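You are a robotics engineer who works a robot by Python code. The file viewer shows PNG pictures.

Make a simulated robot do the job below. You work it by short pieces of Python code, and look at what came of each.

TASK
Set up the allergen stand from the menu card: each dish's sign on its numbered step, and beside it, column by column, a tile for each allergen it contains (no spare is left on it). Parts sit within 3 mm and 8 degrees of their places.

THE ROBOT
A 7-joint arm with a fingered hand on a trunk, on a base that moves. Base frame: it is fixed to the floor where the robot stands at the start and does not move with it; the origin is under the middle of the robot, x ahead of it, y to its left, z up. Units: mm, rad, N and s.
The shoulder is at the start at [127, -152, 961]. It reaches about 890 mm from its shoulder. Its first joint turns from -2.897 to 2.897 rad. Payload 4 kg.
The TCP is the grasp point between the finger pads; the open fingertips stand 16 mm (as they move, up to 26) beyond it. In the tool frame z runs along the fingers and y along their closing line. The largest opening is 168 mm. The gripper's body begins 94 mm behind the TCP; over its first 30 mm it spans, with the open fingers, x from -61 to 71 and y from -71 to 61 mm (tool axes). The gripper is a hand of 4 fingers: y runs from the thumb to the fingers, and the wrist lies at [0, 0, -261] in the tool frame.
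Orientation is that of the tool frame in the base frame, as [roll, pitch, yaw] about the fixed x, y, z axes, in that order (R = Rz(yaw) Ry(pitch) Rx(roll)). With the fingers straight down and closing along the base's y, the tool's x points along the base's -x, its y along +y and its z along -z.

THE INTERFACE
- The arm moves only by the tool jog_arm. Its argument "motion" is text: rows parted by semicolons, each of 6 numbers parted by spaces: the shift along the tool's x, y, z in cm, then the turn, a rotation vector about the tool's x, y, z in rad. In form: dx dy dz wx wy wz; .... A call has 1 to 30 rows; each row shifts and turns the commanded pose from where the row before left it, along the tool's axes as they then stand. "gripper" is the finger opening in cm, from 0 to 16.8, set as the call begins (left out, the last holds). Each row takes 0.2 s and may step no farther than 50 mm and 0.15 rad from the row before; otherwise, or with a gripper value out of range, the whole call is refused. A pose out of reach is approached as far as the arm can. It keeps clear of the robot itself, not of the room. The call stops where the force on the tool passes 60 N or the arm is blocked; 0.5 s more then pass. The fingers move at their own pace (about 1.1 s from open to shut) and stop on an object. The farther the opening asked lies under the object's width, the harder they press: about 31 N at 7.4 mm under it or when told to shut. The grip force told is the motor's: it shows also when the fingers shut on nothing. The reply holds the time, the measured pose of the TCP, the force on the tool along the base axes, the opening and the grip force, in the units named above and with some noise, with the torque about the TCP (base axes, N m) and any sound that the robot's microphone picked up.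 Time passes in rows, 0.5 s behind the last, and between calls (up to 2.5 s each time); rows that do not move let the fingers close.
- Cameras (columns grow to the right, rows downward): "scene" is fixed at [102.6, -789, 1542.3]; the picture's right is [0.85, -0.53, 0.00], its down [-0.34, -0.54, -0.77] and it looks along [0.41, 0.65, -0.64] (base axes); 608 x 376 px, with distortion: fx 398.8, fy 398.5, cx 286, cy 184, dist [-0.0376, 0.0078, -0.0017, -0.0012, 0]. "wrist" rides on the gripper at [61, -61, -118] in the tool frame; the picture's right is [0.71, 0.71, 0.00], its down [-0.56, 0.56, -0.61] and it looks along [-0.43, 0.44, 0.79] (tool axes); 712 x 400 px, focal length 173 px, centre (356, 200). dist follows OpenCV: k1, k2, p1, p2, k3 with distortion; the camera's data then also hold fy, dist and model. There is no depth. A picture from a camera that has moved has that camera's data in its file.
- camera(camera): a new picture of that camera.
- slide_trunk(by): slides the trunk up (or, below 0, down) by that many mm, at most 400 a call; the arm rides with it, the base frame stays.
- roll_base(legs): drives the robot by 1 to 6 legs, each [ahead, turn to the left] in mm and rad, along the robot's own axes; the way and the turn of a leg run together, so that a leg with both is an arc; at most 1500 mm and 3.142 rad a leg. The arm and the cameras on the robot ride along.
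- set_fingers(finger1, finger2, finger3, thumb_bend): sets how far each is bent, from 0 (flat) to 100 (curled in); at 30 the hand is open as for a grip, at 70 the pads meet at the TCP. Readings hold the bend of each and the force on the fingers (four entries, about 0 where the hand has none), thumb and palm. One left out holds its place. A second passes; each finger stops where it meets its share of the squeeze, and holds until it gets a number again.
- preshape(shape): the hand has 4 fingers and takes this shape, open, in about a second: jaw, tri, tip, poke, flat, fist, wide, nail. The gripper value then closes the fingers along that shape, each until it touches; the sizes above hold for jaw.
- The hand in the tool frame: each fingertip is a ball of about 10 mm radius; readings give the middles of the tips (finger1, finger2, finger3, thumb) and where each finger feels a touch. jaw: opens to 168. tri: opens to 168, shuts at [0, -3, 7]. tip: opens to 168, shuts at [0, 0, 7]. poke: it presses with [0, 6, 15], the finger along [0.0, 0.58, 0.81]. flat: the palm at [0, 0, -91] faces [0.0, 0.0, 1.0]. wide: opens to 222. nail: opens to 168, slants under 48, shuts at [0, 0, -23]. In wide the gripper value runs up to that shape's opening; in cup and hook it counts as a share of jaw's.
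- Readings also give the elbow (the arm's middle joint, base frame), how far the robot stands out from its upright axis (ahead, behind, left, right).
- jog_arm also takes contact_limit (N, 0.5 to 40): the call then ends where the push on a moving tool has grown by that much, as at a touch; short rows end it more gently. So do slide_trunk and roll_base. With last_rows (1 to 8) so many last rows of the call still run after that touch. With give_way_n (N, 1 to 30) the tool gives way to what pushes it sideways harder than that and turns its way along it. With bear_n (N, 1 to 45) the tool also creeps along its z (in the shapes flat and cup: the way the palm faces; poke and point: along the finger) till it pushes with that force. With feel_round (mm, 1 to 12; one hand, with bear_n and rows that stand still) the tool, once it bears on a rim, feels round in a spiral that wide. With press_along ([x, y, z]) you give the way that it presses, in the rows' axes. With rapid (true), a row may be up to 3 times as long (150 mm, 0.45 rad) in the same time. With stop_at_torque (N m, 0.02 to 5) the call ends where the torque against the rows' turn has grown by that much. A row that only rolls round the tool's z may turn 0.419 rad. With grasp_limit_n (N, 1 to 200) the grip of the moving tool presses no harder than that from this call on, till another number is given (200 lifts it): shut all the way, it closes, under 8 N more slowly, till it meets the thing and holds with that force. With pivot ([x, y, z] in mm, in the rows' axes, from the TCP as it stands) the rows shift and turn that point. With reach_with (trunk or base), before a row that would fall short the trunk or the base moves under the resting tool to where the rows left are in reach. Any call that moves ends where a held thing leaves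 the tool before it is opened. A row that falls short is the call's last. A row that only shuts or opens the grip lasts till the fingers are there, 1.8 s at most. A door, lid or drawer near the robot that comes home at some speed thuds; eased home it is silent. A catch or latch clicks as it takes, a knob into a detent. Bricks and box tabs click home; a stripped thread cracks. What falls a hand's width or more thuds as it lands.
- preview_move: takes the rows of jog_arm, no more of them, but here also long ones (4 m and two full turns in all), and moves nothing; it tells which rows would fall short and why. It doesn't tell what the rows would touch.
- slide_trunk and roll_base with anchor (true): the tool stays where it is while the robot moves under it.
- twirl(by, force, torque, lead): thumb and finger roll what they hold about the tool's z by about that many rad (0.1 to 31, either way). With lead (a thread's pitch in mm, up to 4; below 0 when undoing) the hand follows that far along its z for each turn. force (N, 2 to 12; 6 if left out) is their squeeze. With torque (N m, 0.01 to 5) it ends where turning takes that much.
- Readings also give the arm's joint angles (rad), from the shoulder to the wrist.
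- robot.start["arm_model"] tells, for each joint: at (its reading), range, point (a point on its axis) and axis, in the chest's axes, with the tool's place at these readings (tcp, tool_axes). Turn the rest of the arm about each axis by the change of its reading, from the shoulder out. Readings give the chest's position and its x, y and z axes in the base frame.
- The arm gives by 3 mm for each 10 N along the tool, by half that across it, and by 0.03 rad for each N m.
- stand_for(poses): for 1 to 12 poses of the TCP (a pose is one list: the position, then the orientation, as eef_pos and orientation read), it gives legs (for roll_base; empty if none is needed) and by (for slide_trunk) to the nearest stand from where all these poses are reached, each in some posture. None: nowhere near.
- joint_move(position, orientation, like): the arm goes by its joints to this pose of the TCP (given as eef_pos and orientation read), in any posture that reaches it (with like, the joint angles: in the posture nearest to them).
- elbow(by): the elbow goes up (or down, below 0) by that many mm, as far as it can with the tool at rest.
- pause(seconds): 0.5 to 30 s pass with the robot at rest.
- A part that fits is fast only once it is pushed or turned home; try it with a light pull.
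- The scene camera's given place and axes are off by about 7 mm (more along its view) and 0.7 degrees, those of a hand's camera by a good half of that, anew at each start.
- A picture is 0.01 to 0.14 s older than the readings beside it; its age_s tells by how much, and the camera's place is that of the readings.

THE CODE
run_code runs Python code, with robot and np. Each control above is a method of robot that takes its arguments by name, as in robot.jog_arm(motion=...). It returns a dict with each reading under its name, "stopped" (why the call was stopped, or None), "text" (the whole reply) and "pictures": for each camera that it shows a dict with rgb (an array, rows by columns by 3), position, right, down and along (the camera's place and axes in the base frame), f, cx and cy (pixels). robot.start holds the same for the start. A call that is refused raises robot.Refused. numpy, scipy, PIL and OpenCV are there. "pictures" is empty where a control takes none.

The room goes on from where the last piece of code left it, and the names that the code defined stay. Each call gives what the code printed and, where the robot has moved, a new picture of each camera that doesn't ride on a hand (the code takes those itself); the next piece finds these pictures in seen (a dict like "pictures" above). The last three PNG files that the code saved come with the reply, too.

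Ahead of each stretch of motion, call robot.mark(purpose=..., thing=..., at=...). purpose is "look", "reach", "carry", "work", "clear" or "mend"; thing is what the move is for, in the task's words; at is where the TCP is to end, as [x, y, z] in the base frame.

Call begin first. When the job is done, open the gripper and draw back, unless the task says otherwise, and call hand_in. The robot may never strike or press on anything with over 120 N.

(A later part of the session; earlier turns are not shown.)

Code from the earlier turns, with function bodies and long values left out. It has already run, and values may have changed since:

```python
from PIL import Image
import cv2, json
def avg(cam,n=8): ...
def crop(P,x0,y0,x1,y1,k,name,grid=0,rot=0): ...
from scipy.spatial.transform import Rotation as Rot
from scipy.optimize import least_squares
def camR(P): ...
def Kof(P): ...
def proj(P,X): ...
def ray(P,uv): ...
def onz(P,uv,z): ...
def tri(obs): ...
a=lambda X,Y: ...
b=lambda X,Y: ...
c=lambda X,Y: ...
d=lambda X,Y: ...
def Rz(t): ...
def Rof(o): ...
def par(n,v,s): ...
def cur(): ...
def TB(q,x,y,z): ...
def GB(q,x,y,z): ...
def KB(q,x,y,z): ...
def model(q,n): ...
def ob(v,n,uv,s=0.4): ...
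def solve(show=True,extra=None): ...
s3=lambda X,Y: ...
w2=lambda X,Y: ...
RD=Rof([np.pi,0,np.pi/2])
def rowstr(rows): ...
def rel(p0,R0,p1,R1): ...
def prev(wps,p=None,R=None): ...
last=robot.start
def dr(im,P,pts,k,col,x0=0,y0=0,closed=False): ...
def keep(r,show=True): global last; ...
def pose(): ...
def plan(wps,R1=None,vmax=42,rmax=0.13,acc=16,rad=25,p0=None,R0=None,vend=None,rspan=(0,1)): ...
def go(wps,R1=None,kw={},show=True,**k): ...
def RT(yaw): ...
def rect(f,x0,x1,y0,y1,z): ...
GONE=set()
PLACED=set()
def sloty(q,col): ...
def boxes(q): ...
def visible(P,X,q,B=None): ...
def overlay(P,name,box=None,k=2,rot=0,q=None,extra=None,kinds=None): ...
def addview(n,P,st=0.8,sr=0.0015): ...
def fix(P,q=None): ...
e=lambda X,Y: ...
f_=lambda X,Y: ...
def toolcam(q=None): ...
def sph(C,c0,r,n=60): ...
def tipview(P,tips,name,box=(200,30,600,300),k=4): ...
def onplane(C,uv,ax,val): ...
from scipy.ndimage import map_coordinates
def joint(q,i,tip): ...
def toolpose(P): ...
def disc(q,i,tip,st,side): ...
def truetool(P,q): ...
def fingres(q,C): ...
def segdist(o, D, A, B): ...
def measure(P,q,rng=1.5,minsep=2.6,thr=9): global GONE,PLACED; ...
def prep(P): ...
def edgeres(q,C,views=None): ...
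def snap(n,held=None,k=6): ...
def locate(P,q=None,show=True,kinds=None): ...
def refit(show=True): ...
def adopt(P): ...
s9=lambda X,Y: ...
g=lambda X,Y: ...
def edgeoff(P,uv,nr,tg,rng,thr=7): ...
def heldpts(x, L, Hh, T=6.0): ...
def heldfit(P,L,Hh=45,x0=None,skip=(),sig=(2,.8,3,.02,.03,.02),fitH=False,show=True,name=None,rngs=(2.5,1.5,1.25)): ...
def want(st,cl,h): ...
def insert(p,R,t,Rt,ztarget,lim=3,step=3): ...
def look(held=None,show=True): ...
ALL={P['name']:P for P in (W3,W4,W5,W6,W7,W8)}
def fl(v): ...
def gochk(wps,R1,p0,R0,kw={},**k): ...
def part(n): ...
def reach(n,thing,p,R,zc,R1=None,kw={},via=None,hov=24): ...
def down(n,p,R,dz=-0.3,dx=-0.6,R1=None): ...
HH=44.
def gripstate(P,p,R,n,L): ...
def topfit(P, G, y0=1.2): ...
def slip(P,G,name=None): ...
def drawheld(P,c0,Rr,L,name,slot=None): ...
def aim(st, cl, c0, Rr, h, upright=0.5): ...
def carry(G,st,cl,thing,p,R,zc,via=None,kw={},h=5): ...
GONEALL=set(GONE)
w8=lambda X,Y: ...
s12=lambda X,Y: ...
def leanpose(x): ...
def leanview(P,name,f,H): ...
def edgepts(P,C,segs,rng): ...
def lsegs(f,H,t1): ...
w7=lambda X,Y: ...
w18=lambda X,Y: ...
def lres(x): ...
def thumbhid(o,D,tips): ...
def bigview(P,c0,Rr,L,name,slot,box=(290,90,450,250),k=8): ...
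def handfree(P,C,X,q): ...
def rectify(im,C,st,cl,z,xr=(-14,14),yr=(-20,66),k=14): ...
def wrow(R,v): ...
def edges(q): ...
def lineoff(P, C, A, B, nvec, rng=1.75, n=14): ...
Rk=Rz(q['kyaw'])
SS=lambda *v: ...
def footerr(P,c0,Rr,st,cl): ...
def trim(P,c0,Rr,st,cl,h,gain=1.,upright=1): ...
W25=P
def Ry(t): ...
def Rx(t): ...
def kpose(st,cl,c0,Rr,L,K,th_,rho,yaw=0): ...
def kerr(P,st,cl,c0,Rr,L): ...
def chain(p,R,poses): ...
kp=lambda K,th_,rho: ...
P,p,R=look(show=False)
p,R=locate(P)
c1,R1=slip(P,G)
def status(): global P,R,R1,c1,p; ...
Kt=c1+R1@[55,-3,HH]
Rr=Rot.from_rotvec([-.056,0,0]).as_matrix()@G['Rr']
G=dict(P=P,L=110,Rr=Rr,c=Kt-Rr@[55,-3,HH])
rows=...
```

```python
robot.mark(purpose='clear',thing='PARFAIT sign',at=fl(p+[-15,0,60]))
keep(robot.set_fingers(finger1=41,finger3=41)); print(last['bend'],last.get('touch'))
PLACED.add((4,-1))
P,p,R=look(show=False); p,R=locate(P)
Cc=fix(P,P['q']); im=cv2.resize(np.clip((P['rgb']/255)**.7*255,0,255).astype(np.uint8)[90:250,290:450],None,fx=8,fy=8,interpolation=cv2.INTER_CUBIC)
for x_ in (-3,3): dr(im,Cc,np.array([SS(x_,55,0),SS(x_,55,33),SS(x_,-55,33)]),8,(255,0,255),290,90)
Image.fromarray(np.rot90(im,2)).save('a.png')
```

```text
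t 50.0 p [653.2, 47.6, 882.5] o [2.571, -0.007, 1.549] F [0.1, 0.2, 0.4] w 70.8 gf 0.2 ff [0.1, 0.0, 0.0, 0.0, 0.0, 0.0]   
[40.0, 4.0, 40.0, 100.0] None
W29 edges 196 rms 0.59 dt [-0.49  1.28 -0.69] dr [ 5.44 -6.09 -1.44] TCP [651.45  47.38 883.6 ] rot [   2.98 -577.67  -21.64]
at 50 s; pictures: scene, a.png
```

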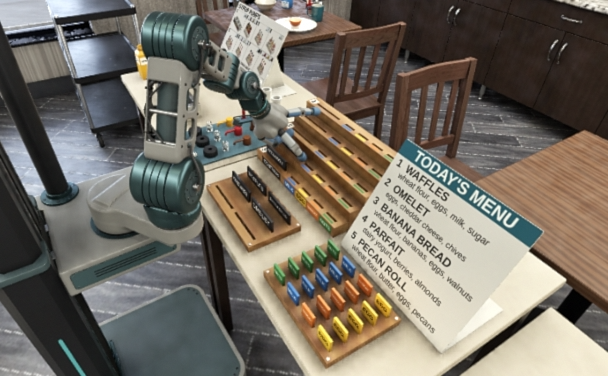

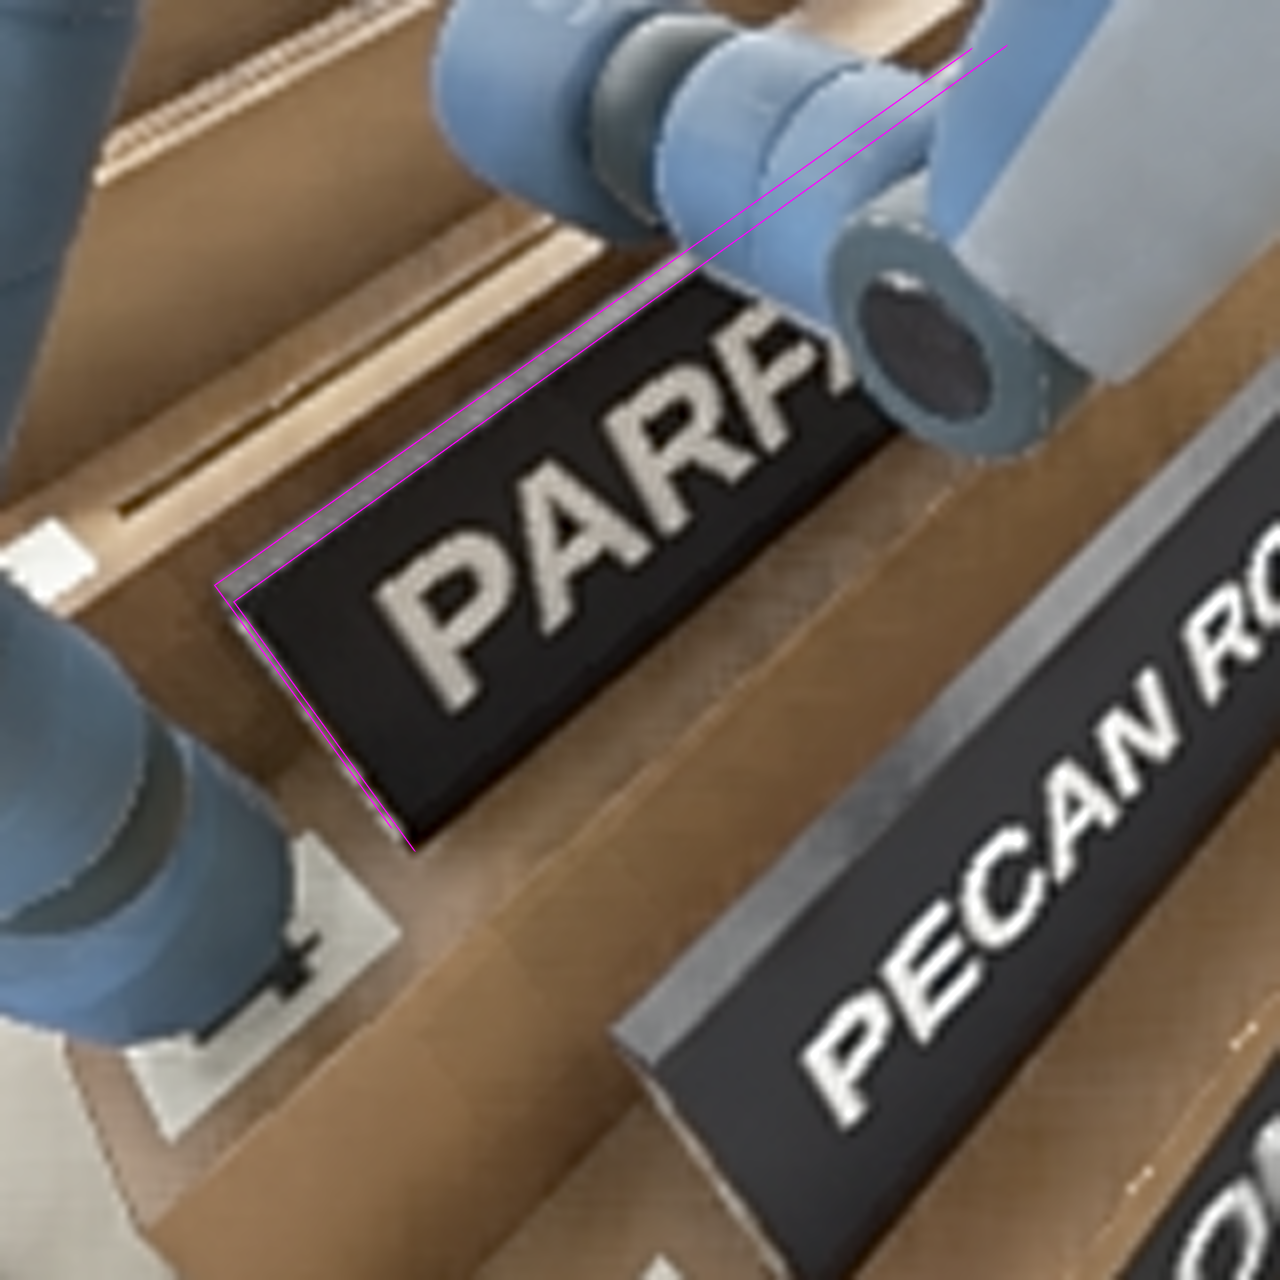

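```python
HH=45.
gochk([p+[-6,0,30],p+[-45,-12,72]],Ry(.15)@R,p,R,rspan=(.3,1),vmax=28,acc=14,vend=28)
p,R=pose(); t,yaw=part(('sign',1,2)); robot.mark(purpose='reach',thing='BANANA BREAD sign',at=fl(t))
gochk([[t[0]+5,t[1]+8,925],t+[0,0,24]],RT(yaw),p,R,kw=dict(gripper=1.2,grasp_limit_n=10),rspan=(0,.8),vmax=36,acc=18,vend=12)
print(last['shape'],last['bend'],last['fingertips'])
P,p,R=look(); print(t-p); overlay(P,'w.png',(270,80,510,280),5,rot=2,q=P['q'])
```

```text
t 51.8 p [610.2, 35.8, 955.8] o [2.724, -0.008, 1.551] F [-0.3, -0.4, 0.0] w 69.9 gf 0.1 ff [0.1, 0.1, 0.1, 0.0, 0.0, 0.0]   
t 54.1 p [510.2, -135.1, 876.2] o [3.136, 0.006, 1.527] F [-0.9, 0.2, -1.6] w 18.3 gf 4.4 ff [0.0, 0.0, 0.0, 0.0, 0.0, 0.0]   
tip [5.0, 64.0, 5.0, 67.0] [[123.6, -0.1, -11.7], [1.0, 21.8, 6.9], [-123.1, 0.1, -11.4], [-0.3, -14.8, 7.7]]
W30 edges 212 rms 0.40 dt [-0.54 -0.13  2.23] dr [2.03 0.16 0.99] TCP [ 508.14 -134.69  875.78] rot [ -3.72  -4.46 -44.06]
[  2.26   1.28 -22.7 ]
at 54 s; pictures: scene, w.png
```

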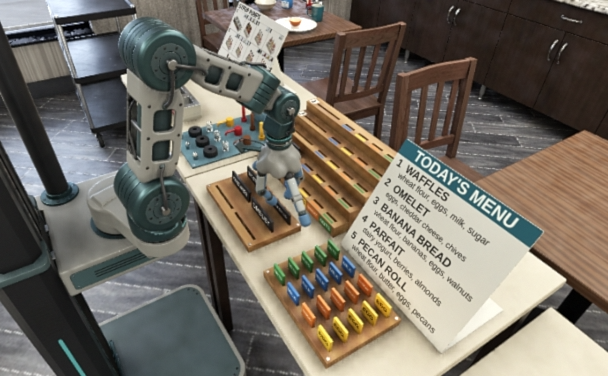

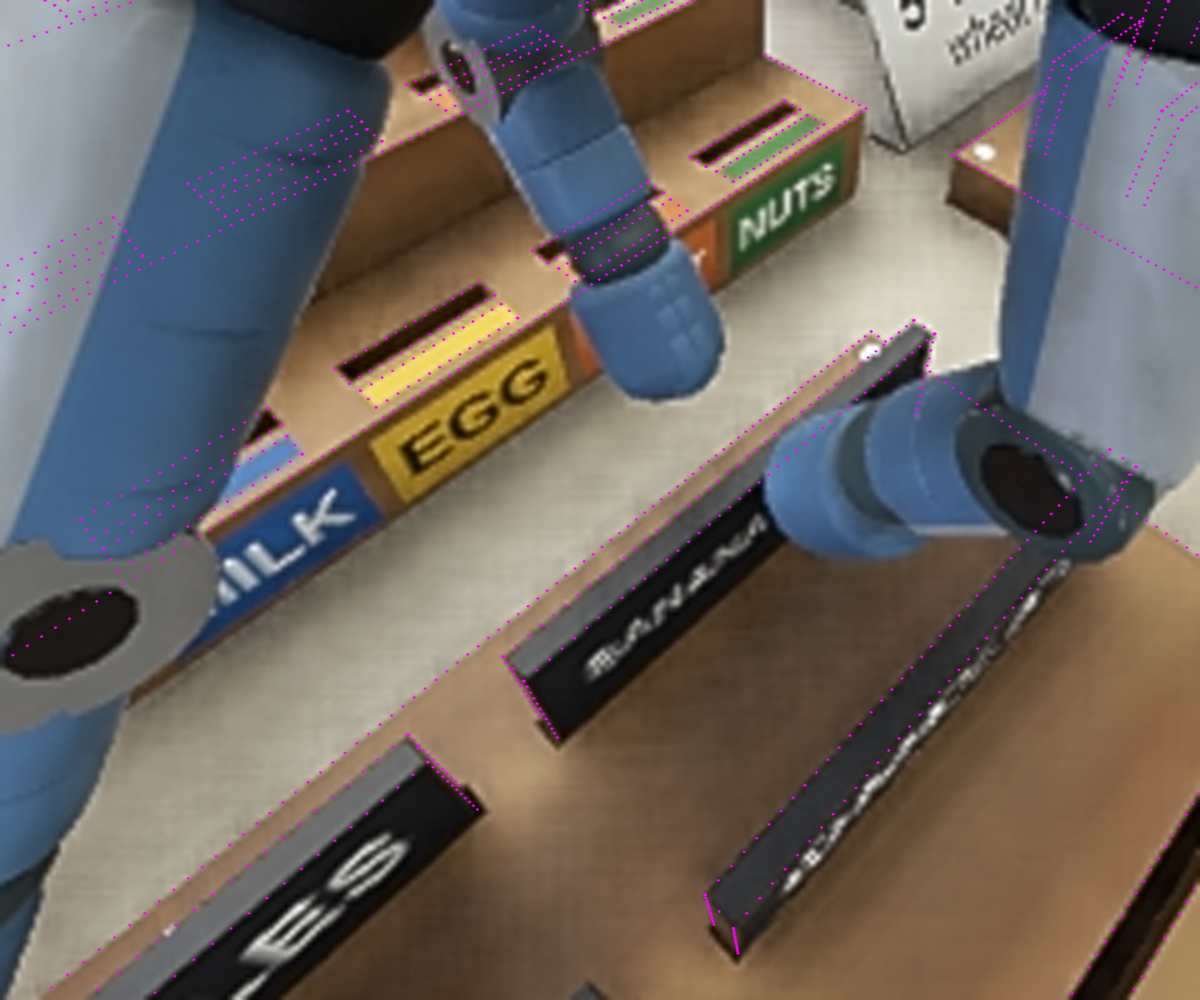

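```python
def grip(n,L,p,R,dz=-1.6,dx=-1.5,R1=None):
    down(n,p,R,dz=dz,dx=dx,R1=R1); print(last['fingertips'],last.get('touch'))
    keep(robot.jog_arm(motion='0 0 0 0 0 0',gripper=0,grasp_limit_n=10)); print(last['bend'],last['fingertips'],last.get('touch'))
    GONE.add(n); GONEALL.add(n)
    P,p,R=look(held=L); G=gripstate(P,p,R,n,L); topfit(P,G,y0=1.5); drawheld(P,G['c'],G['Rr'],L,'b.png')
    return G,P,p,R
G,P,p,R=grip(('sign',1,2),110,p,R)
```

```text
t 55.5 p [508.5, -132.6, 853.3] o [-3.14, 0.0, 1.537] F [-0.5, 1.0, 0.6] w 13.2 gf 0.1 ff [0.1, 0.0, 0.1, 0.0, 0.0, 0.1]   
[[122.4, -0.1, -10.2], [0.5, 14.9, 5.9], [-122.9, -0.6, -10.5], [-0.1, -15.2, 6.0]] None
t 56.8 p [510.5, -132.3, 853.5] o [-3.14, -0.004, 1.535] F [0.2, 1.1, 2.1] w 3.1 gf 10.5 ff [2.0, 10.1, 0.0, 0.1, 9.9, 0.1]   
[12.0, 70.0, 15.0, 69.0] [[116.6, -0.1, -7.2], [-0.2, 10.3, 6.5], [-111.0, 0.0, -4.1], [0.3, -9.7, 5.7]] [[116.5, -0.5, 0.9], [-0.3, 3.5, 6.0], None, [0.5, -2.6, 6.0]]
W31 edges 178 rms 0.36 dt [-0.29 -0.99  0.77] dr [0.74 0.48 1.03] TCP [ 508.43 -132.39  853.59] rot [  4.94   1.54 -35.04]
in slot: along 0.74 lean -1.05 mm yaw 0.001 top [-0.21  0.95  0.52] foot [-0.43  2.24 45.5 ] {'tn': 24, 'tf': 37, 'tl': 3, 'tr': 0, 'vr': 0}
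at 57 s; pictures: scene, b.png
```

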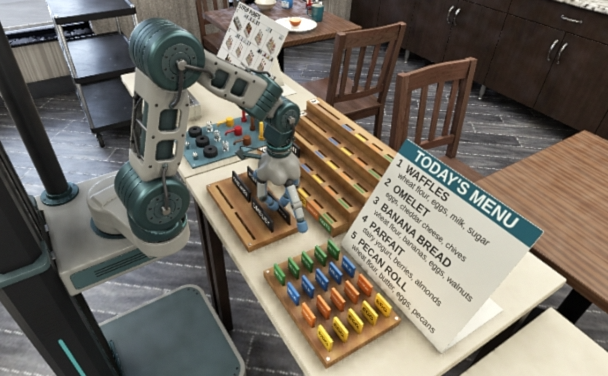

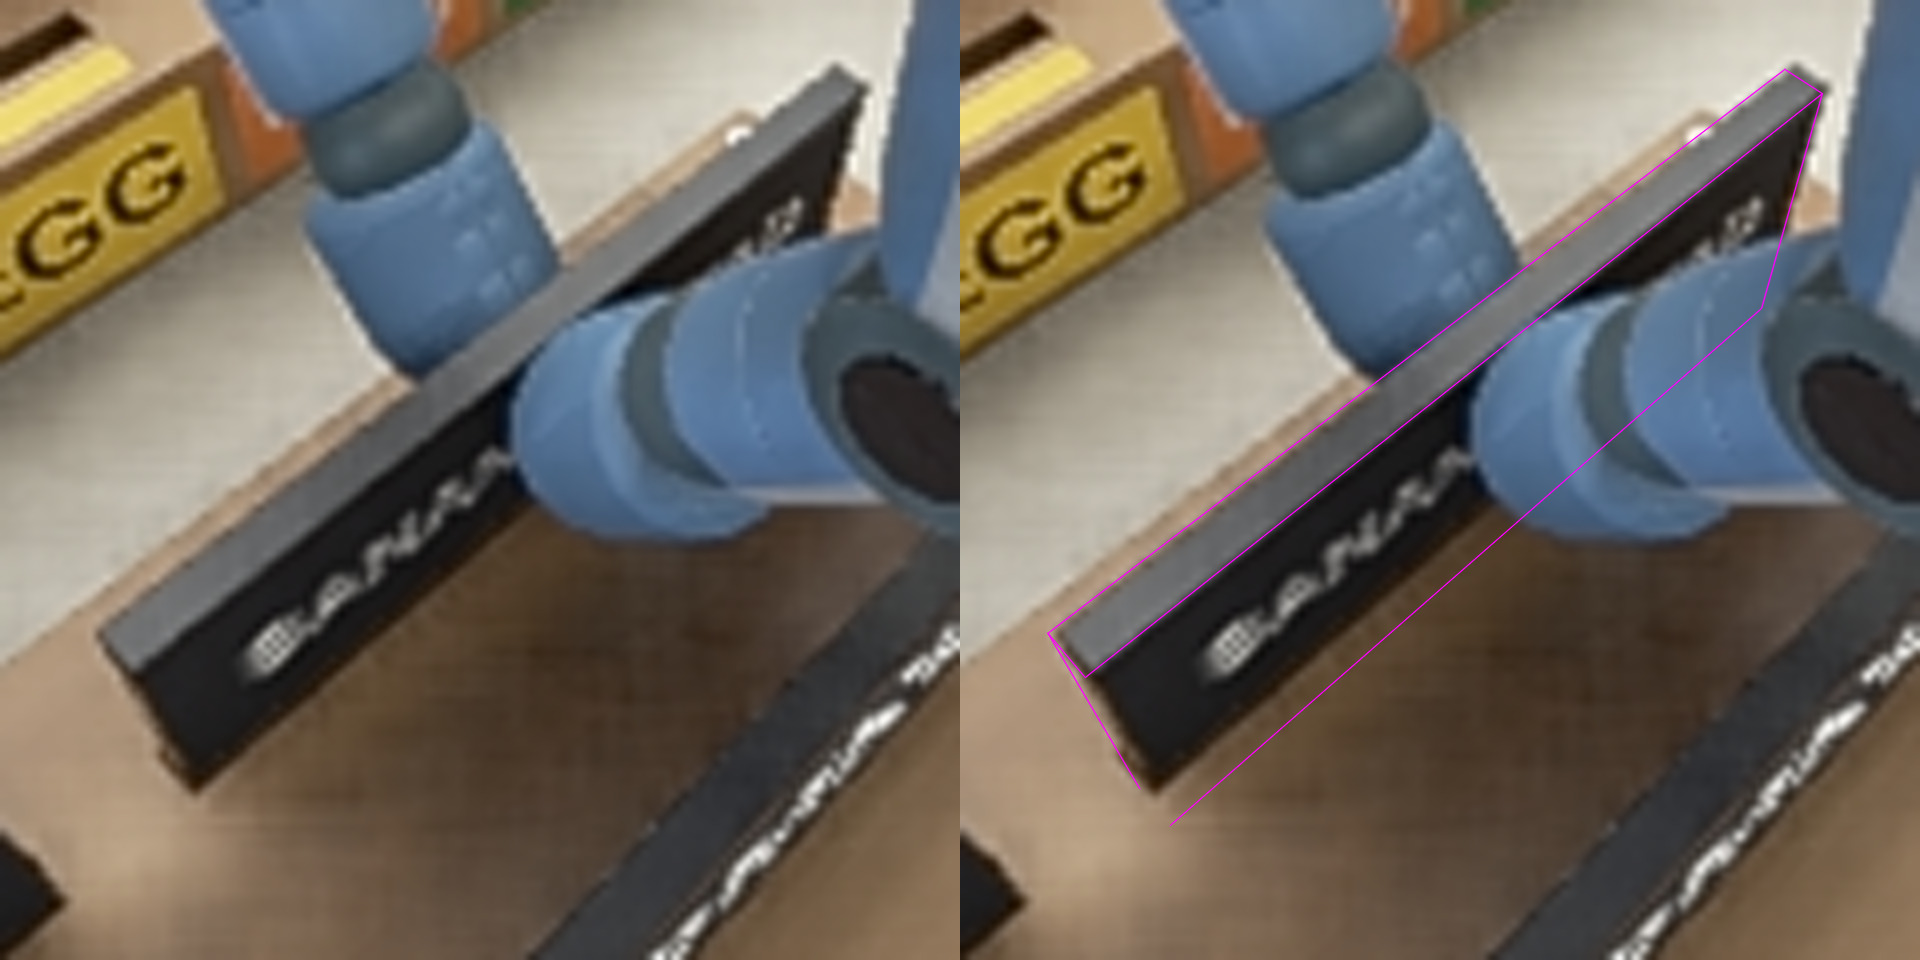

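```python
def thumbhid(o,D,tips):
    t=np.array(tips[3],float); q=cur(); J=joint(q,3,t)
    return (segdist(o,D,t+(J-t)*.05,t+(J-t)*.27)<13.8)|(segdist(o,D,t+(J-t)*.27,J)<12)|(segdist(o,D,J,np.array([0,-q['fr0'],q['fz0']]))<11.5)
topfit(P,G,y0=1.5)
TH=-.3
def rho_of(L): return -.04 if L>60 else -.09
def kp2(G,K,th_,rho):
    c0,Rr=G.get('now',(G['c'],G['Rr'])); K=np.array(K,float)+[0,G['L']/2,0]
    return kpose(G['st'],G['cl'],c0,Rr,G['L'],K,th_,rho)
def check(G,name='a.png',tmpl=None):
    P,p,R=look(show=False); P['hb']=(*G.get('now',(G['c'],G['Rr'])),G['L']); p,R=locate(P)
    if not last.get('touch'): print('NO TOUCH'); drawheld(P,G['c'],G['Rr'],G['L'],name); return P,p,R
    c0,Rr=slip(P,G); G['now']=(c0,Rr); G['K'],G['ang']=kerr(P,G['st'],G['cl'],c0,Rr,G['L']); G['K'][1]-=G['L']/2
    drawheld(P,c0,Rr,G['L'],name,(G['st'],G['cl'])); return P,p,R
def carry(G,st,cl,thing,p,R,zc,via=None,kw={},z1=None,rspan=(.2,.85)):
    G['st'],G['cl']=st,cl; G.pop('now',None)
    t,Rt=kp2(G,(2.5,-1.2,4.5),TH,rho_of(G['L'])); robot.mark(purpose='carry',thing=thing,at=fl(kp2(G,(-3,0,-7),-.04,0)[0]))
    z1=z1 or max(p[2]+70,min(zc,p[2]+95))
    gochk([[p[0],p[1],z1]]+(via or [])+[[t[0]+3,t[1],max(zc,t[2]+16)],t],Rt,p,R,kw=kw,rspan=rspan,vmax=42,acc=12,vend=10)
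    print(last['bend'],last.get('touch'))
    return check(G)
P,p,R=carry(G,3,-1,'BANANA BREAD sign',p,R,958)
```

```text
in slot: along 0.44 lean -1.05 mm yaw 0.001 top [-0.51  0.95  0.52] foot [-0.74  2.24 45.5 ] {'tn': 29, 'tf': 38, 'tl': 3, 'tr': 3, 'vr': 6}
t 59.8 p [695.0, 45.1, 943.4] o [2.869, 0.044, 1.547] F [0.9, 0.0, -0.6] w 3.0 gf 10.6 ff [0.0, 9.6, 0.0, 0.0, 9.6, 0.0]   
[26.0, 70.0, 27.0, 69.0] [None, [0.5, 2.2, 5.5], None, [-0.6, -3.7, 5.5]]
W32 edges 421 rms 0.32 dt [ 0.61 -0.14 -0.03] dr [ 1.2   0.74 -1.03] TCP [694.01  45.77 943.34] rot [ -45.81 -271.25  -16.34]
slip [ 0.78 -1.08  0.33] [-1.71 -4.34 -2.85] rms 15.5 foot [-0.12  1.22 45.83]
corner [ 2.63 54.39  0.41] pitch,roll,yaw [-302.32  -51.71   -0.71]
at 60 s; pictures: scene, a.png
```

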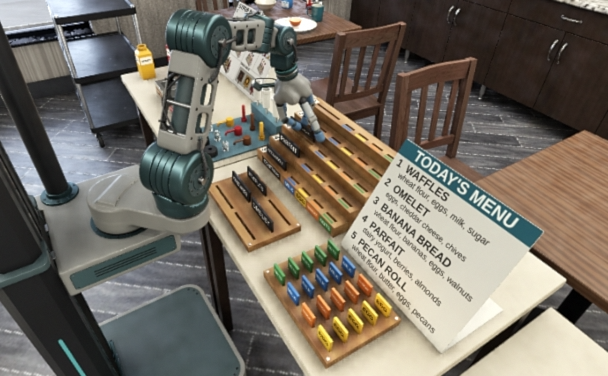

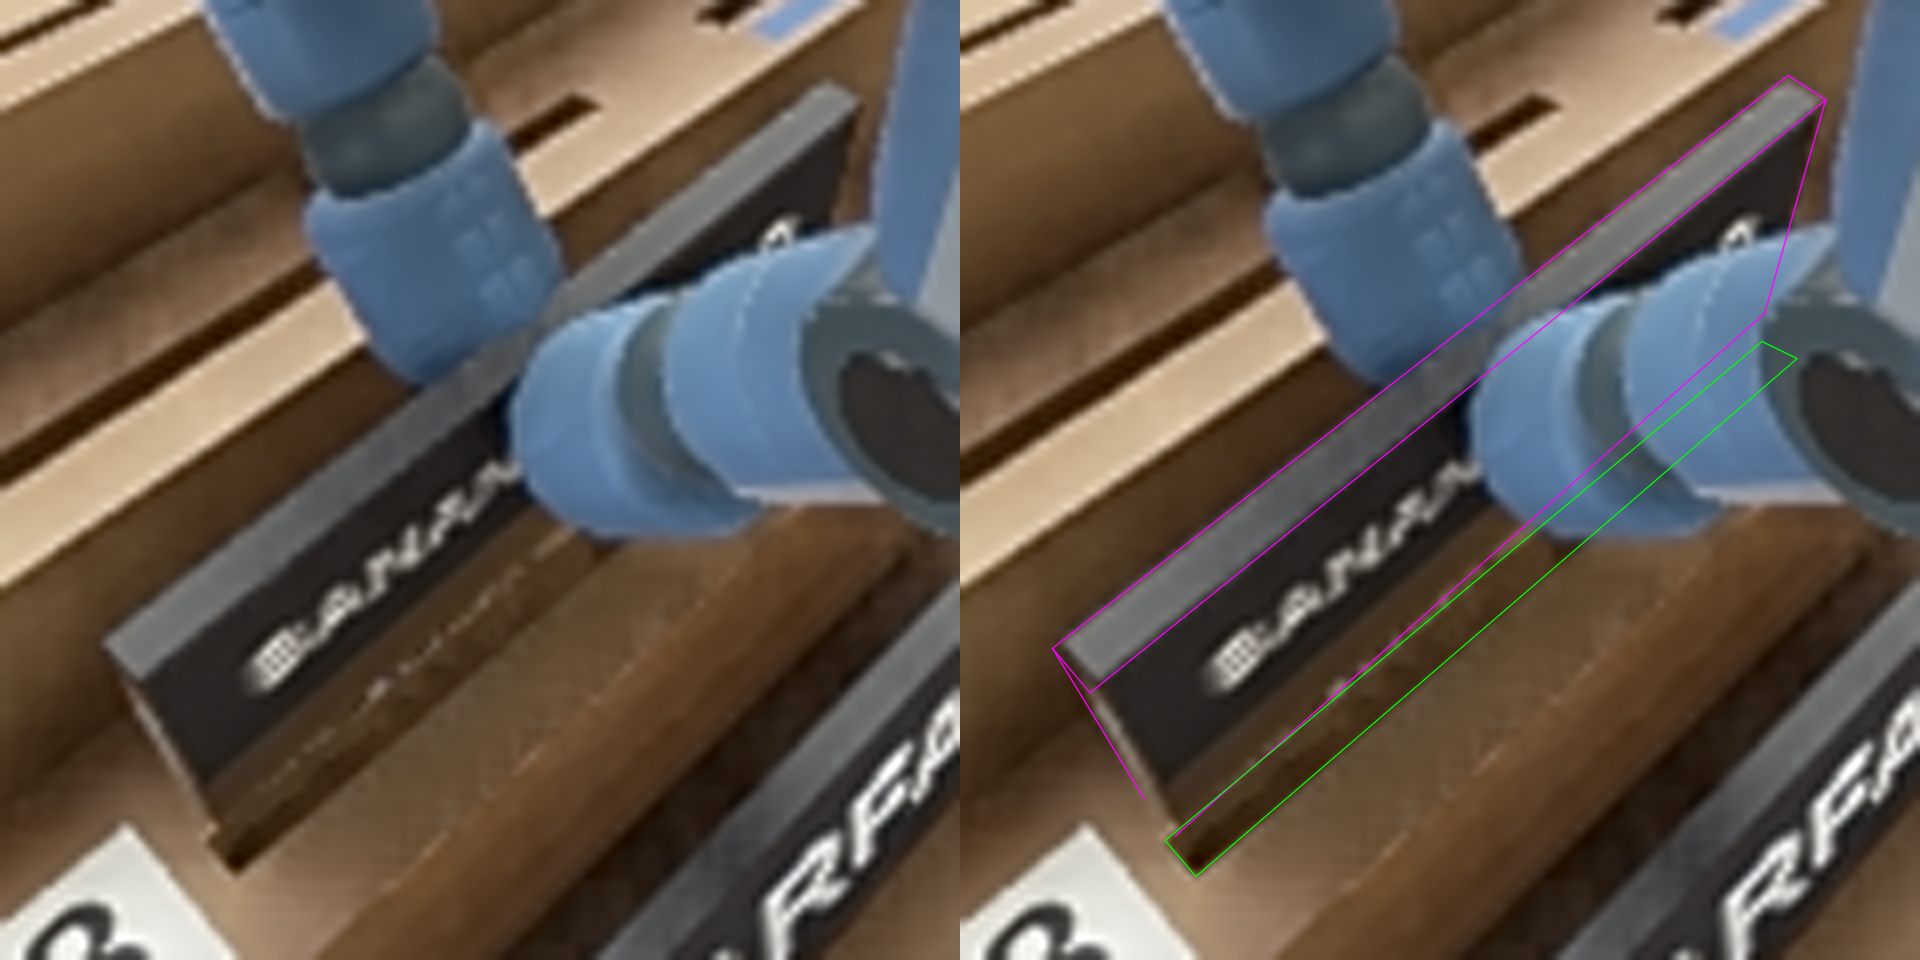

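```python
def dip(G,p,R,first=None):
    rho=rho_of(G['L']); K=G['K']; ps=[]
    if K[2]>4: ps.append(kp2(G,(1,-1.2,3),TH,rho))
    ps+=[kp2(G,(-1.1,-1.2,.9),TH,rho),kp2(G,(-2.6,-1.1,-.6),TH,rho),kp2(G,(-3.8,-.8,-1.8),TH,rho)]
    keep(robot.jog_arm(motion=rowstr(chain(p,R,ps)),contact_limit=2)); print(last.get('touch'))
    return check(G)
P,p,R=dip(G,p,R)
```

```text
t 60.8 p [687.5, 44.8, 942.5] o [2.871, 0.031, 1.549] F [0.5, 0.8, -0.6] w 3.0 gf 10.2 ff [0.0, 9.5, 0.0, 0.1, 9.5, 0.0]   
[None, [-0.5, 2.5, 7.0], None, [0.3, -2.9, 5.7]]
W33 edges 408 rms 0.33 dt [ 0.85 -0.87  0.19] dr [ 1.89 -1.32 -0.54] TCP [687.78  44.88 941.66] rot [ -33.35 -269.89  -17.51]
slip [ 0.8  -1.13  0.27] [-0.86 -0.94 -4.23] rms 15.3 foot [ 0.03  1.15 45.77]
corner [-3.9  54.09 -0.42] pitch,roll,yaw [-299.82  -36.36    2.12]
at 61 s; pictures: scene, a.png
```

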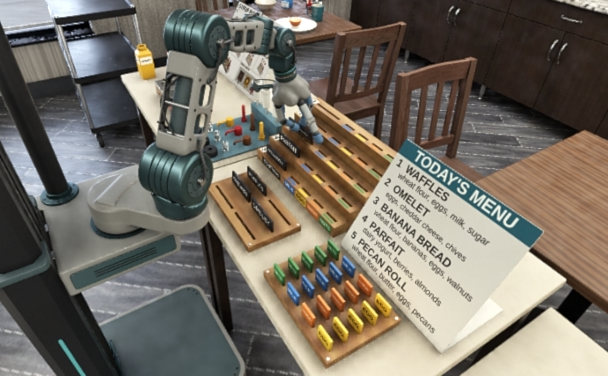

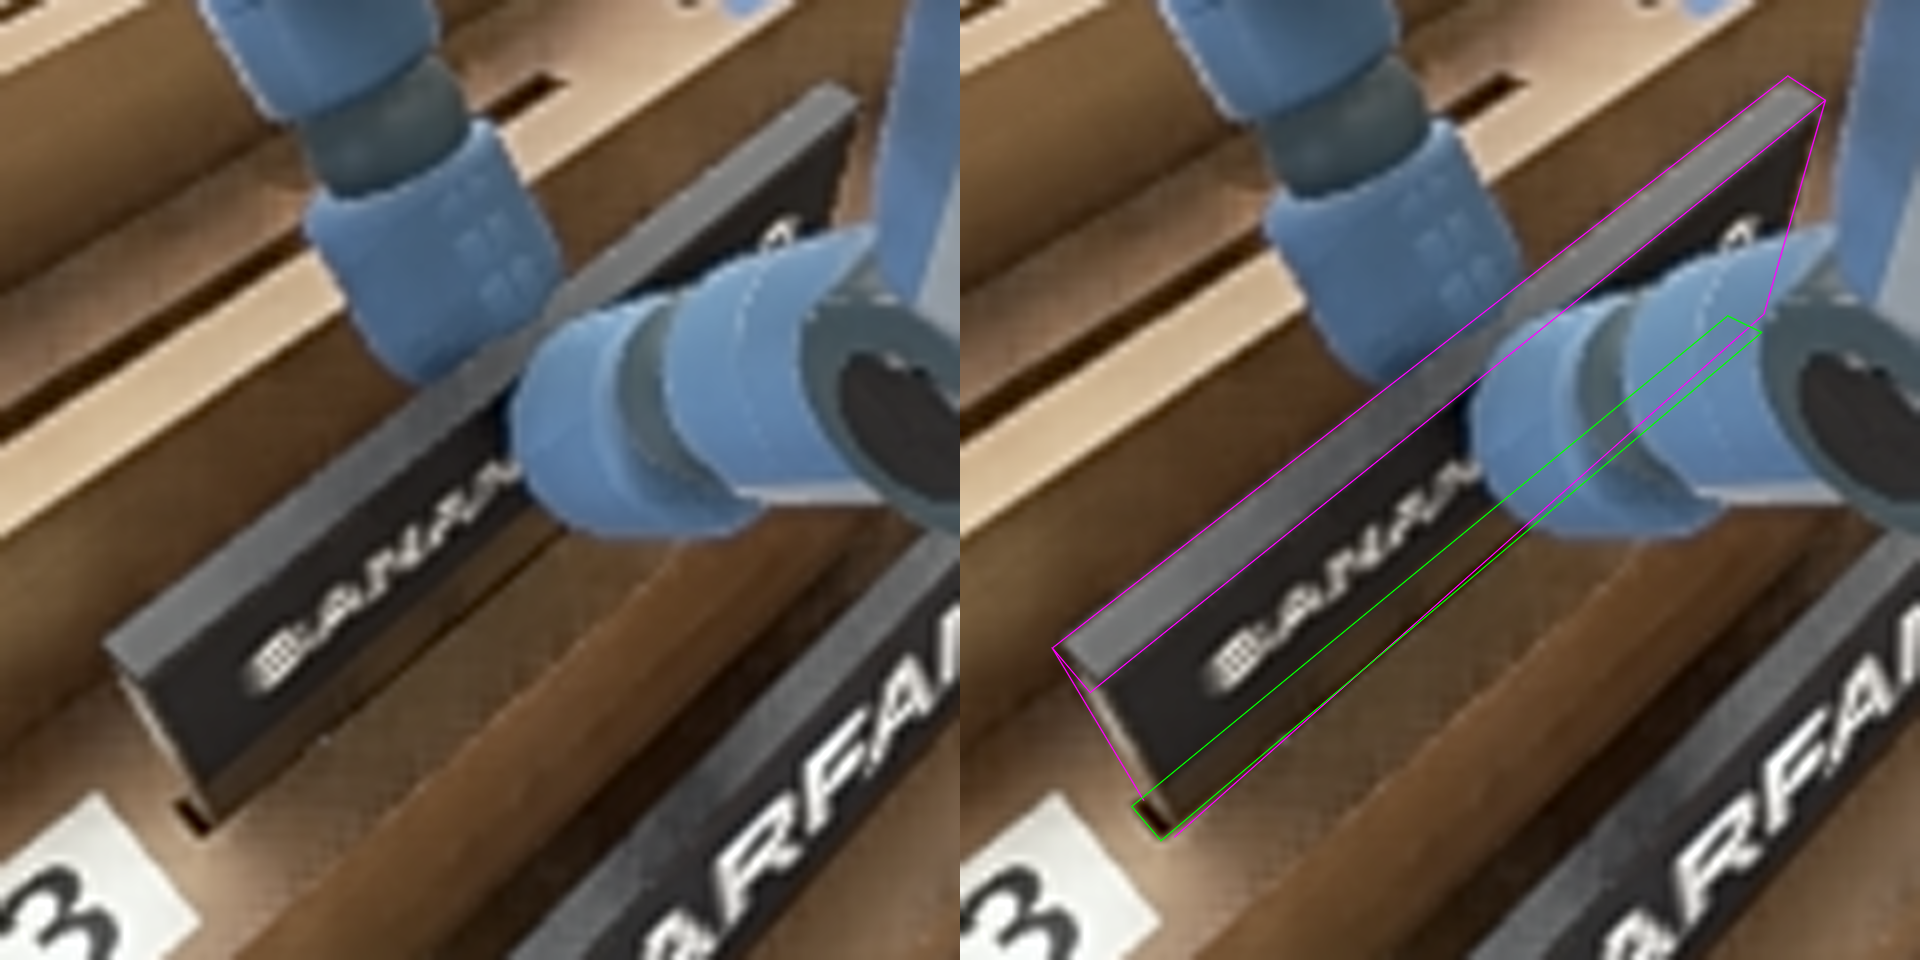

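```python
keep(robot.jog_arm(motion=rowstr(chain(p,R,[kp2(G,(-2.5,-1,-.5),TH,-.036),kp2(G,(-2.4,-1,-1.6),TH,-.036)])),contact_limit=2)); print(last.get('touch'))
P,p,R=check(G)
```

```text
t 61.7 p [689.6, 46.3, 940.9] o [2.872, 0.031, 1.549] F [0.0, -0.2, -0.6] w 3.0 gf 9.3 ff [0.0, 9.5, 0.1, 0.1, 9.5, 0.1]   
[None, [0.2, 2.4, 6.2], None, [0.2, -2.4, 5.9]]
W34 edges 406 rms 0.34 dt [0.38 0.06 0.39] dr [ 1.79 -1.31 -1.52] TCP [688.85  45.45 940.  ] rot [ -33.67 -269.05  -17.05]
slip [ 0.79 -1.1   0.3 ] [-0.25 -2.68 -3.11] rms 15.6 foot [-0.05  1.15 45.8 ]
corner [-2.8  54.59 -2.21] pitch,roll,yaw [-298.41  -38.12    1.  ]
at 62 s; pictures: scene, a.png
```

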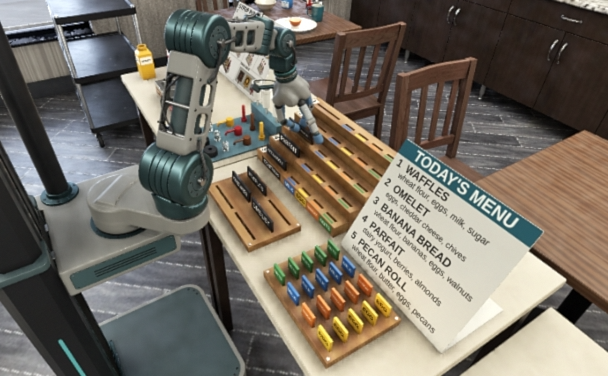

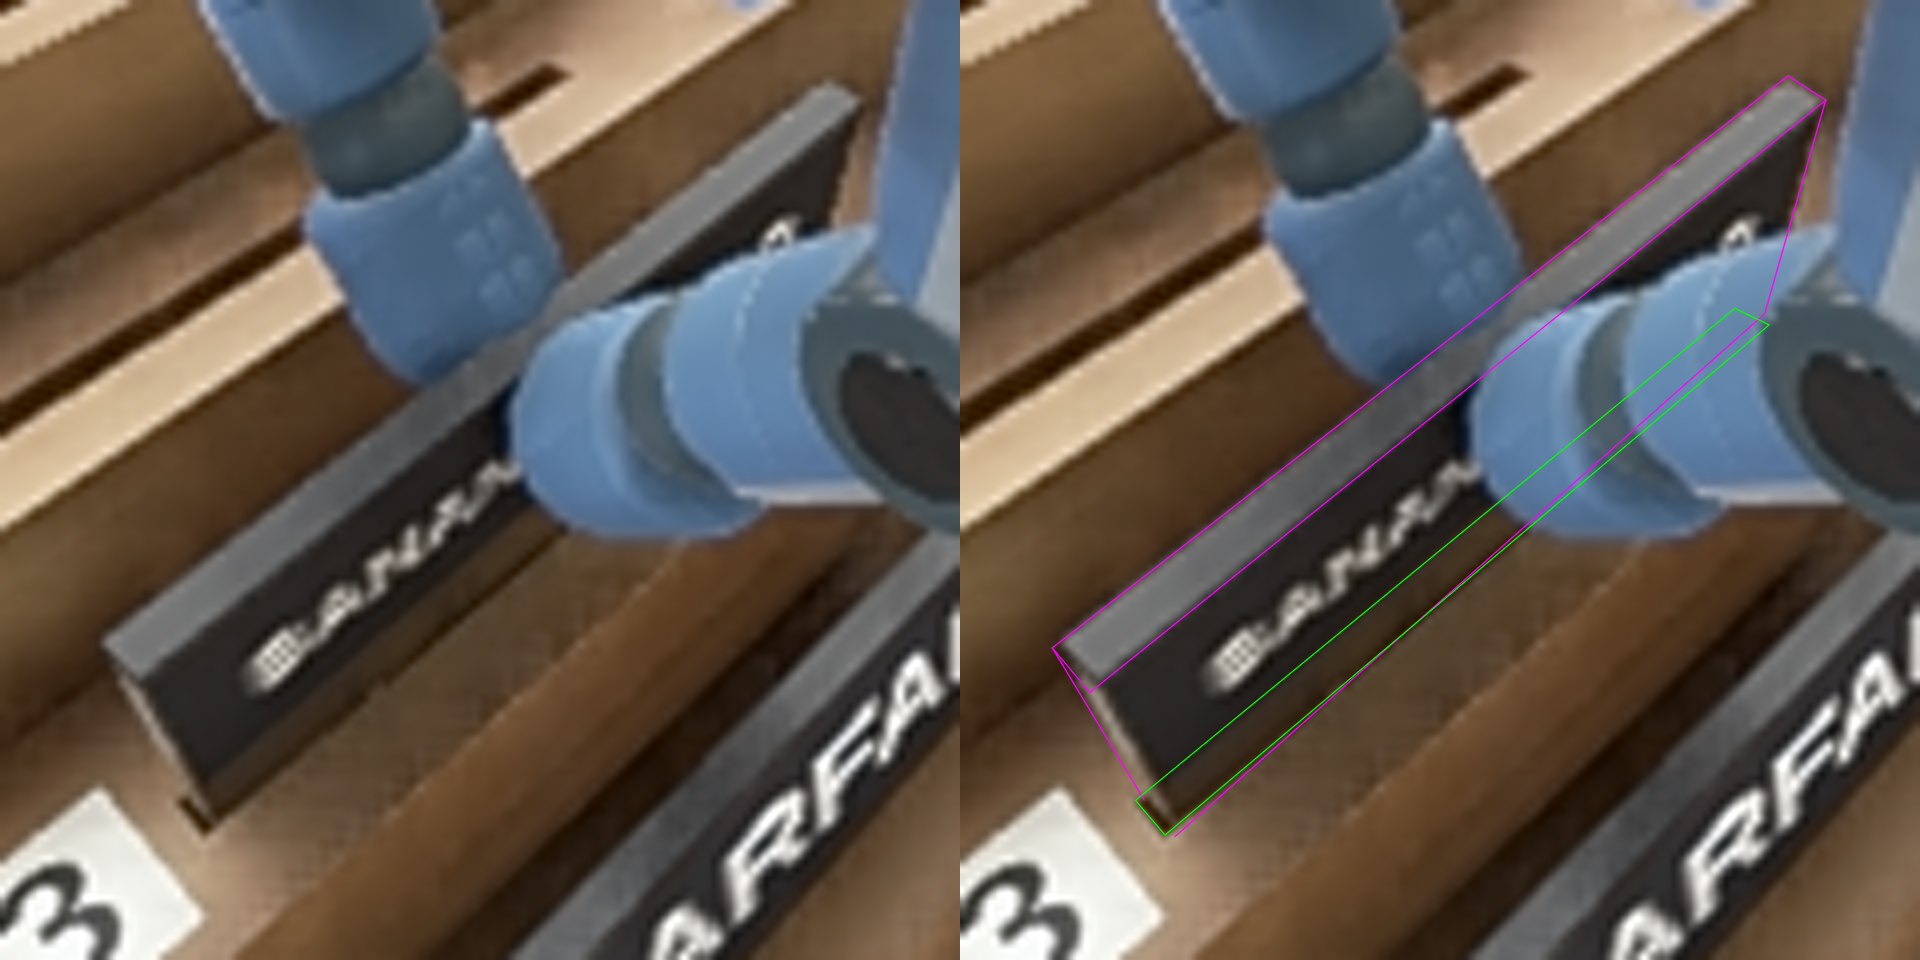

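```python
def seat(G,p,R,depth=7.2):
    rho=rho_of(G['L']); s=1 if G['L']>60 else .85
    ps=[kp2(G,(-3.1,.1,-2.7*s),-.24,rho),kp2(G,(-3.1,.6,-3.5*s),-.16,rho),kp2(G,(-3.1,.7,-4.4*s),-.09,rho*.87),kp2(G,(-3.1,.5,-5.3),-.06,rho*.5),kp2(G,(-3,.2,-6.3),-.04,rho*.2),kp2(G,(-3,.1,-depth),-.04,0)]
    keep(robot.jog_arm(motion=rowstr(chain(p,R,ps)),contact_limit=3)); print(last.get('touch'))
    return check(G)
P,p,R=seat(G,p,R)
```

```text
t 63.3 p [700.8, 43.5, 934.5] o [3.133, -0.008, 1.548] F [0.1, 1.5, -0.7] w 3.0 gf 10.7 ff [0.0, 9.8, 0.1, 0.0, 9.6, 0.0]   
[None, [-0.1, 3.2, 5.3], None, [-0.3, -3.3, 6.4]]
W35 edges 470 rms 0.35 dt [0.42 0.04 1.05] dr [-0.36  0.62 -0.1 ] TCP [700.13  43.73 934.31] rot [  9.85  -8.48 -23.69]
slip [ 0.11 -0.05  2.53] [ 17.06  26.68 -11.98] rms 14.0 foot [ 0.43  1.52 48.05]
corner [-3.48 55.45 -7.45] pitch,roll,yaw [-20.11  31.71   9.61]
at 63 s; pictures: scene, a.png
```

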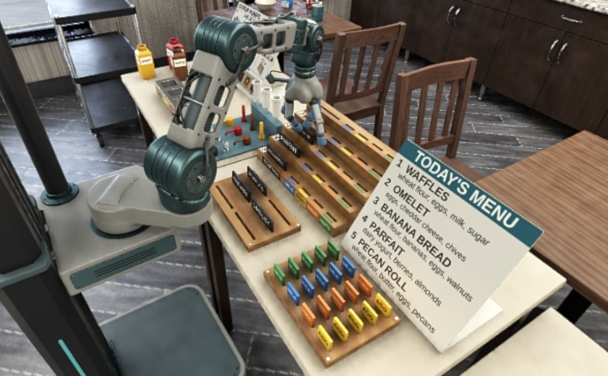

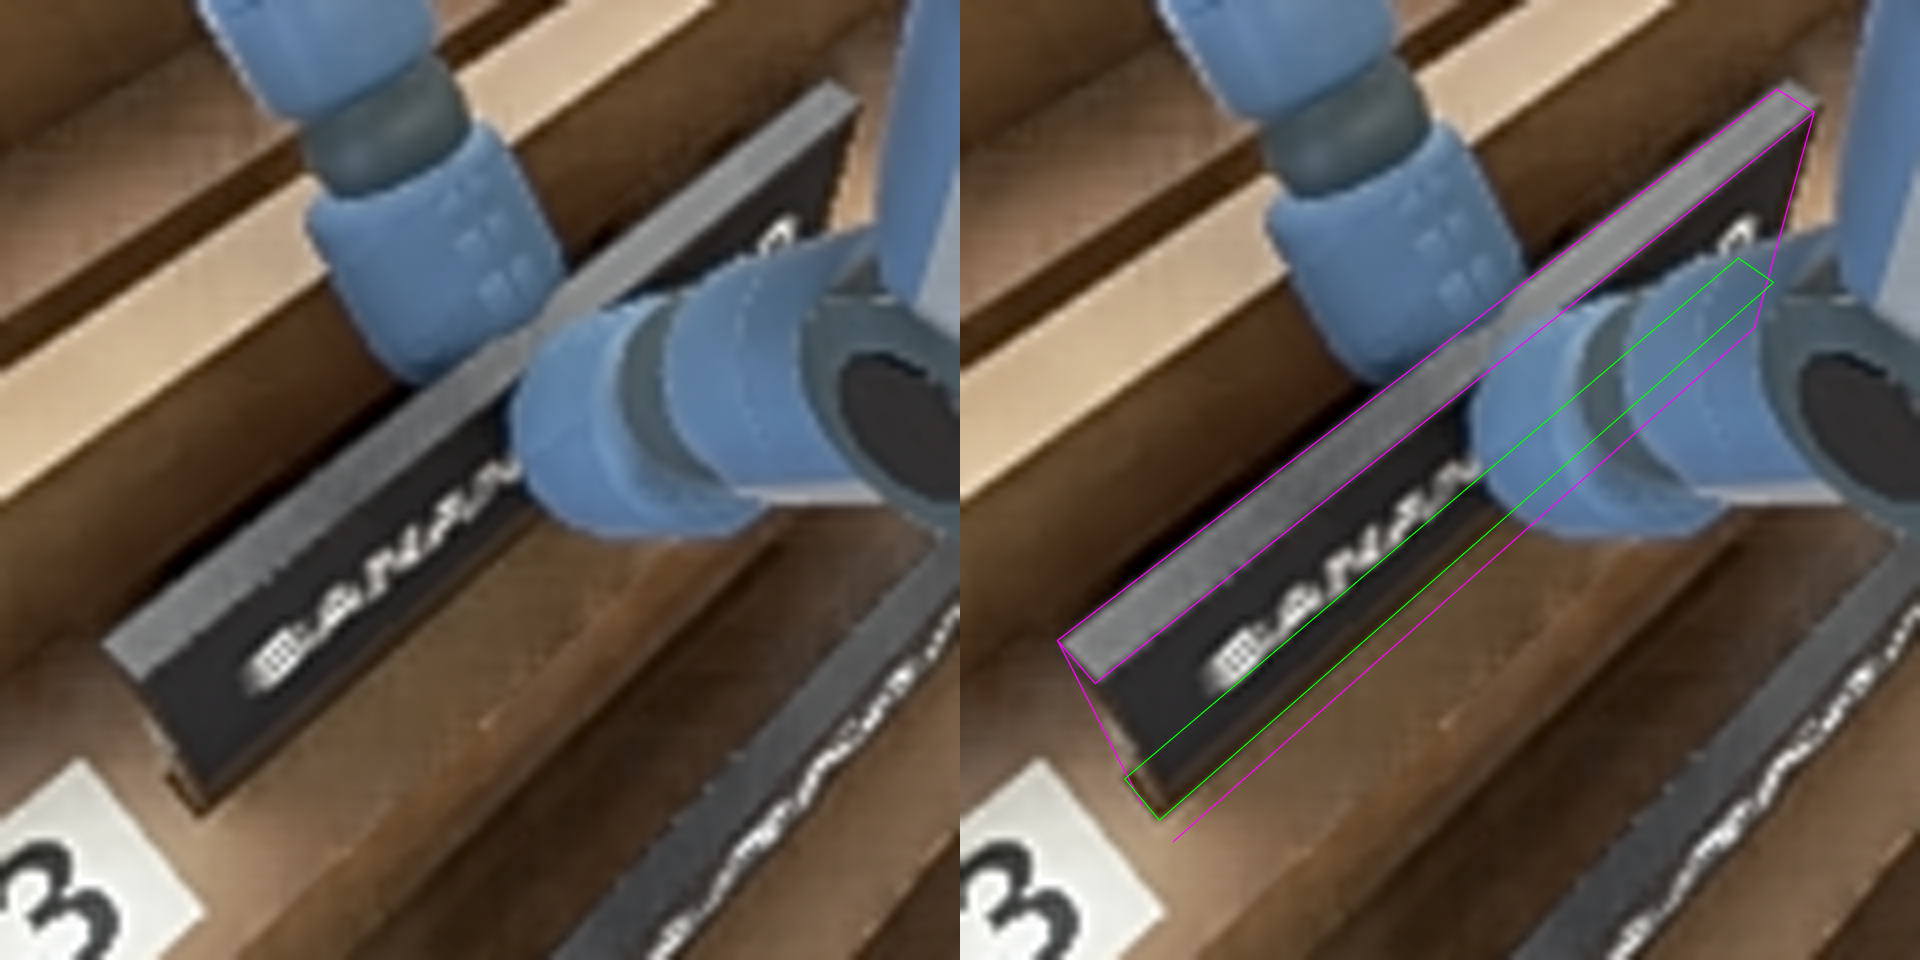

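```python
def seated(P,st,cl,L,name=None):
    # height of the top edge of a placed part over its step, if it stands upright in the slot
    q=cur(); Rk=Rz(q['kyaw']); so=model(q,('slot',st,cl,0)); S_=lambda *v: so+Rk@v; C_=fix(P,P['q']); ez=np.array([0,0,1.])
    r=[lineoff(P,C_,S_(x_,L/2-2,33),S_(x_,(10 if L>60 else 6),33),ez,rng=2.2) for x_ in (-3,3)]+[lineoff(P,C_,S_(3,8,33),S_(3,-L/2+2,33),ez,rng=2.2)]
    print('seat offsets',np.round(r,1).tolist())
    if name:
        b_=(305,120,425,240) if L>60 else (325,135,405,220); k=6 if L>60 else 9
        im=cv2.resize(np.clip((P['rgb']/255)**.8*255,0,255).astype(np.uint8)[b_[1]:b_[3],b_[0]:b_[2]],None,fx=k,fy=k,interpolation=cv2.INTER_CUBIC)
        dr(im,C_,np.array([S_(-3,L/2,33),S_(3,L/2,33),S_(3,-L/2,33),S_(-3,-L/2,33)]),k,(255,0,255),b_[0],b_[1],True); Image.fromarray(np.rot90(im,2)).save(name)
def release(G,thing,p,name='a.png'):
    robot.mark(purpose='clear',thing=thing,at=fl(p+[0,0,35]))
    keep(robot.jog_arm(motion='0 0 0 0 0 0',gripper=1.1)); PLACED.add((G['st'],G['cl']))
    P,p,R=look(show=False); seated(P,G['st'],G['cl'],G['L'],name); return P,p,R
def slip(P,G,name=None):
    Ct=toolcam(); o=Ct['position']; L=G['L']; xs=np.arange(-L/2+2,L/2-1.9,.8)
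    F=np.array([[x,-3,z] for x in xs for z in np.arange(0,26,1.)]); T=np.array([[x,y,0] for x in xs for y in np.arange(-2.5,1.1,.7)])
    Xl=np.vstack([F,T]); X=G['c']+Xl@G['Rr'].T; ok=~thumbhid(o,X-o,P['tips'])&~thumbhid(o,X+[0,-2.5,0]-o,P['tips']); X=X[ok]; Xl=Xl[ok]
    def samp(Q,X): uv=proj(Ct,X); return sum(map_coordinates(Q['spl'][ch],[uv[:,1],uv[:,0]],order=3,prefilter=False) for ch in range(3))/3
    I0=samp(G['P'],X); tp=1/(1+np.exp((Xl[:,2]-2*(Xl[:,1]+3))/1.)); u=Xl[:,0]/L*2; v=Xl[:,2]/28
    Bs=np.c_[I0,np.ones_like(u),u,u*u,v,u*v,v*v,tp,tp*u,tp*u*u,tp*u**3,tp*u**4]; Qb,_=np.linalg.qr(Bs); pv=np.array([0,1.2,6.]); sg=np.array([.15,.5,.2,.03,.01,.01])
    mv=lambda d_,X: pv+d_[:3]+(X-pv)@Rot.from_rotvec(d_[3:]).as_matrix().T
    def raw(d_): I=samp(P,mv(d_,X)); return I-Qb@(Qb.T@I)
    def res(d_): r=raw(d_)/15; return np.r_[.3*r/(1+r*r/4)**.25,d_/sg]
    oo=least_squares(res,np.zeros(6),x_scale=sg); d_=oo.x
    c0=mv(d_,G['c'][None])[0]; Rr=Rot.from_rotvec(d_[3:]).as_matrix()@G['Rr']
    print('slip',d_[:3],d_[3:]*1e3,'rms %.1f'%raw(d_).std(),'foot',c0+Rr@[0,0,HH])
    return c0,Rr
for n_ in ('W32','W33','W34','W35'): slip(ALL[n_],G)
P,p,R=release(G,'BANANA BREAD sign',p)
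```

```text
slip [ 0.5  -1.04  0.44] [11.58 18.27 -8.82] rms 12.4 foot [ 0.49  0.74 45.96]
slip [ 0.51 -1.04  0.45] [11.92 19.5  -9.34] rms 12.1 foot [ 0.56  0.73 45.97]
slip [ 0.5  -1.03  0.45] [12.74 18.91 -8.76] rms 12.3 foot [ 0.52  0.7  45.96]
slip [ 0.52 -1.02  0.49] [  8.4   22.8  -10.76] rms 14.1 foot [ 0.7   0.89 46.01]
t 64.7 p [700.6, 43.6, 934.8] o [3.133, -0.009, 1.548] F [-1.0, 0.5, 0.3] w 10.9 gf 0.1 ff [0.1, 0.1, 0.1, 0.0, 0.0, 0.1]   
seat offsets [[0.5, 0.6], [-0.1, 0.1], [-0.2, 0.1]]
at 65 s; pictures: scene, a.png
```

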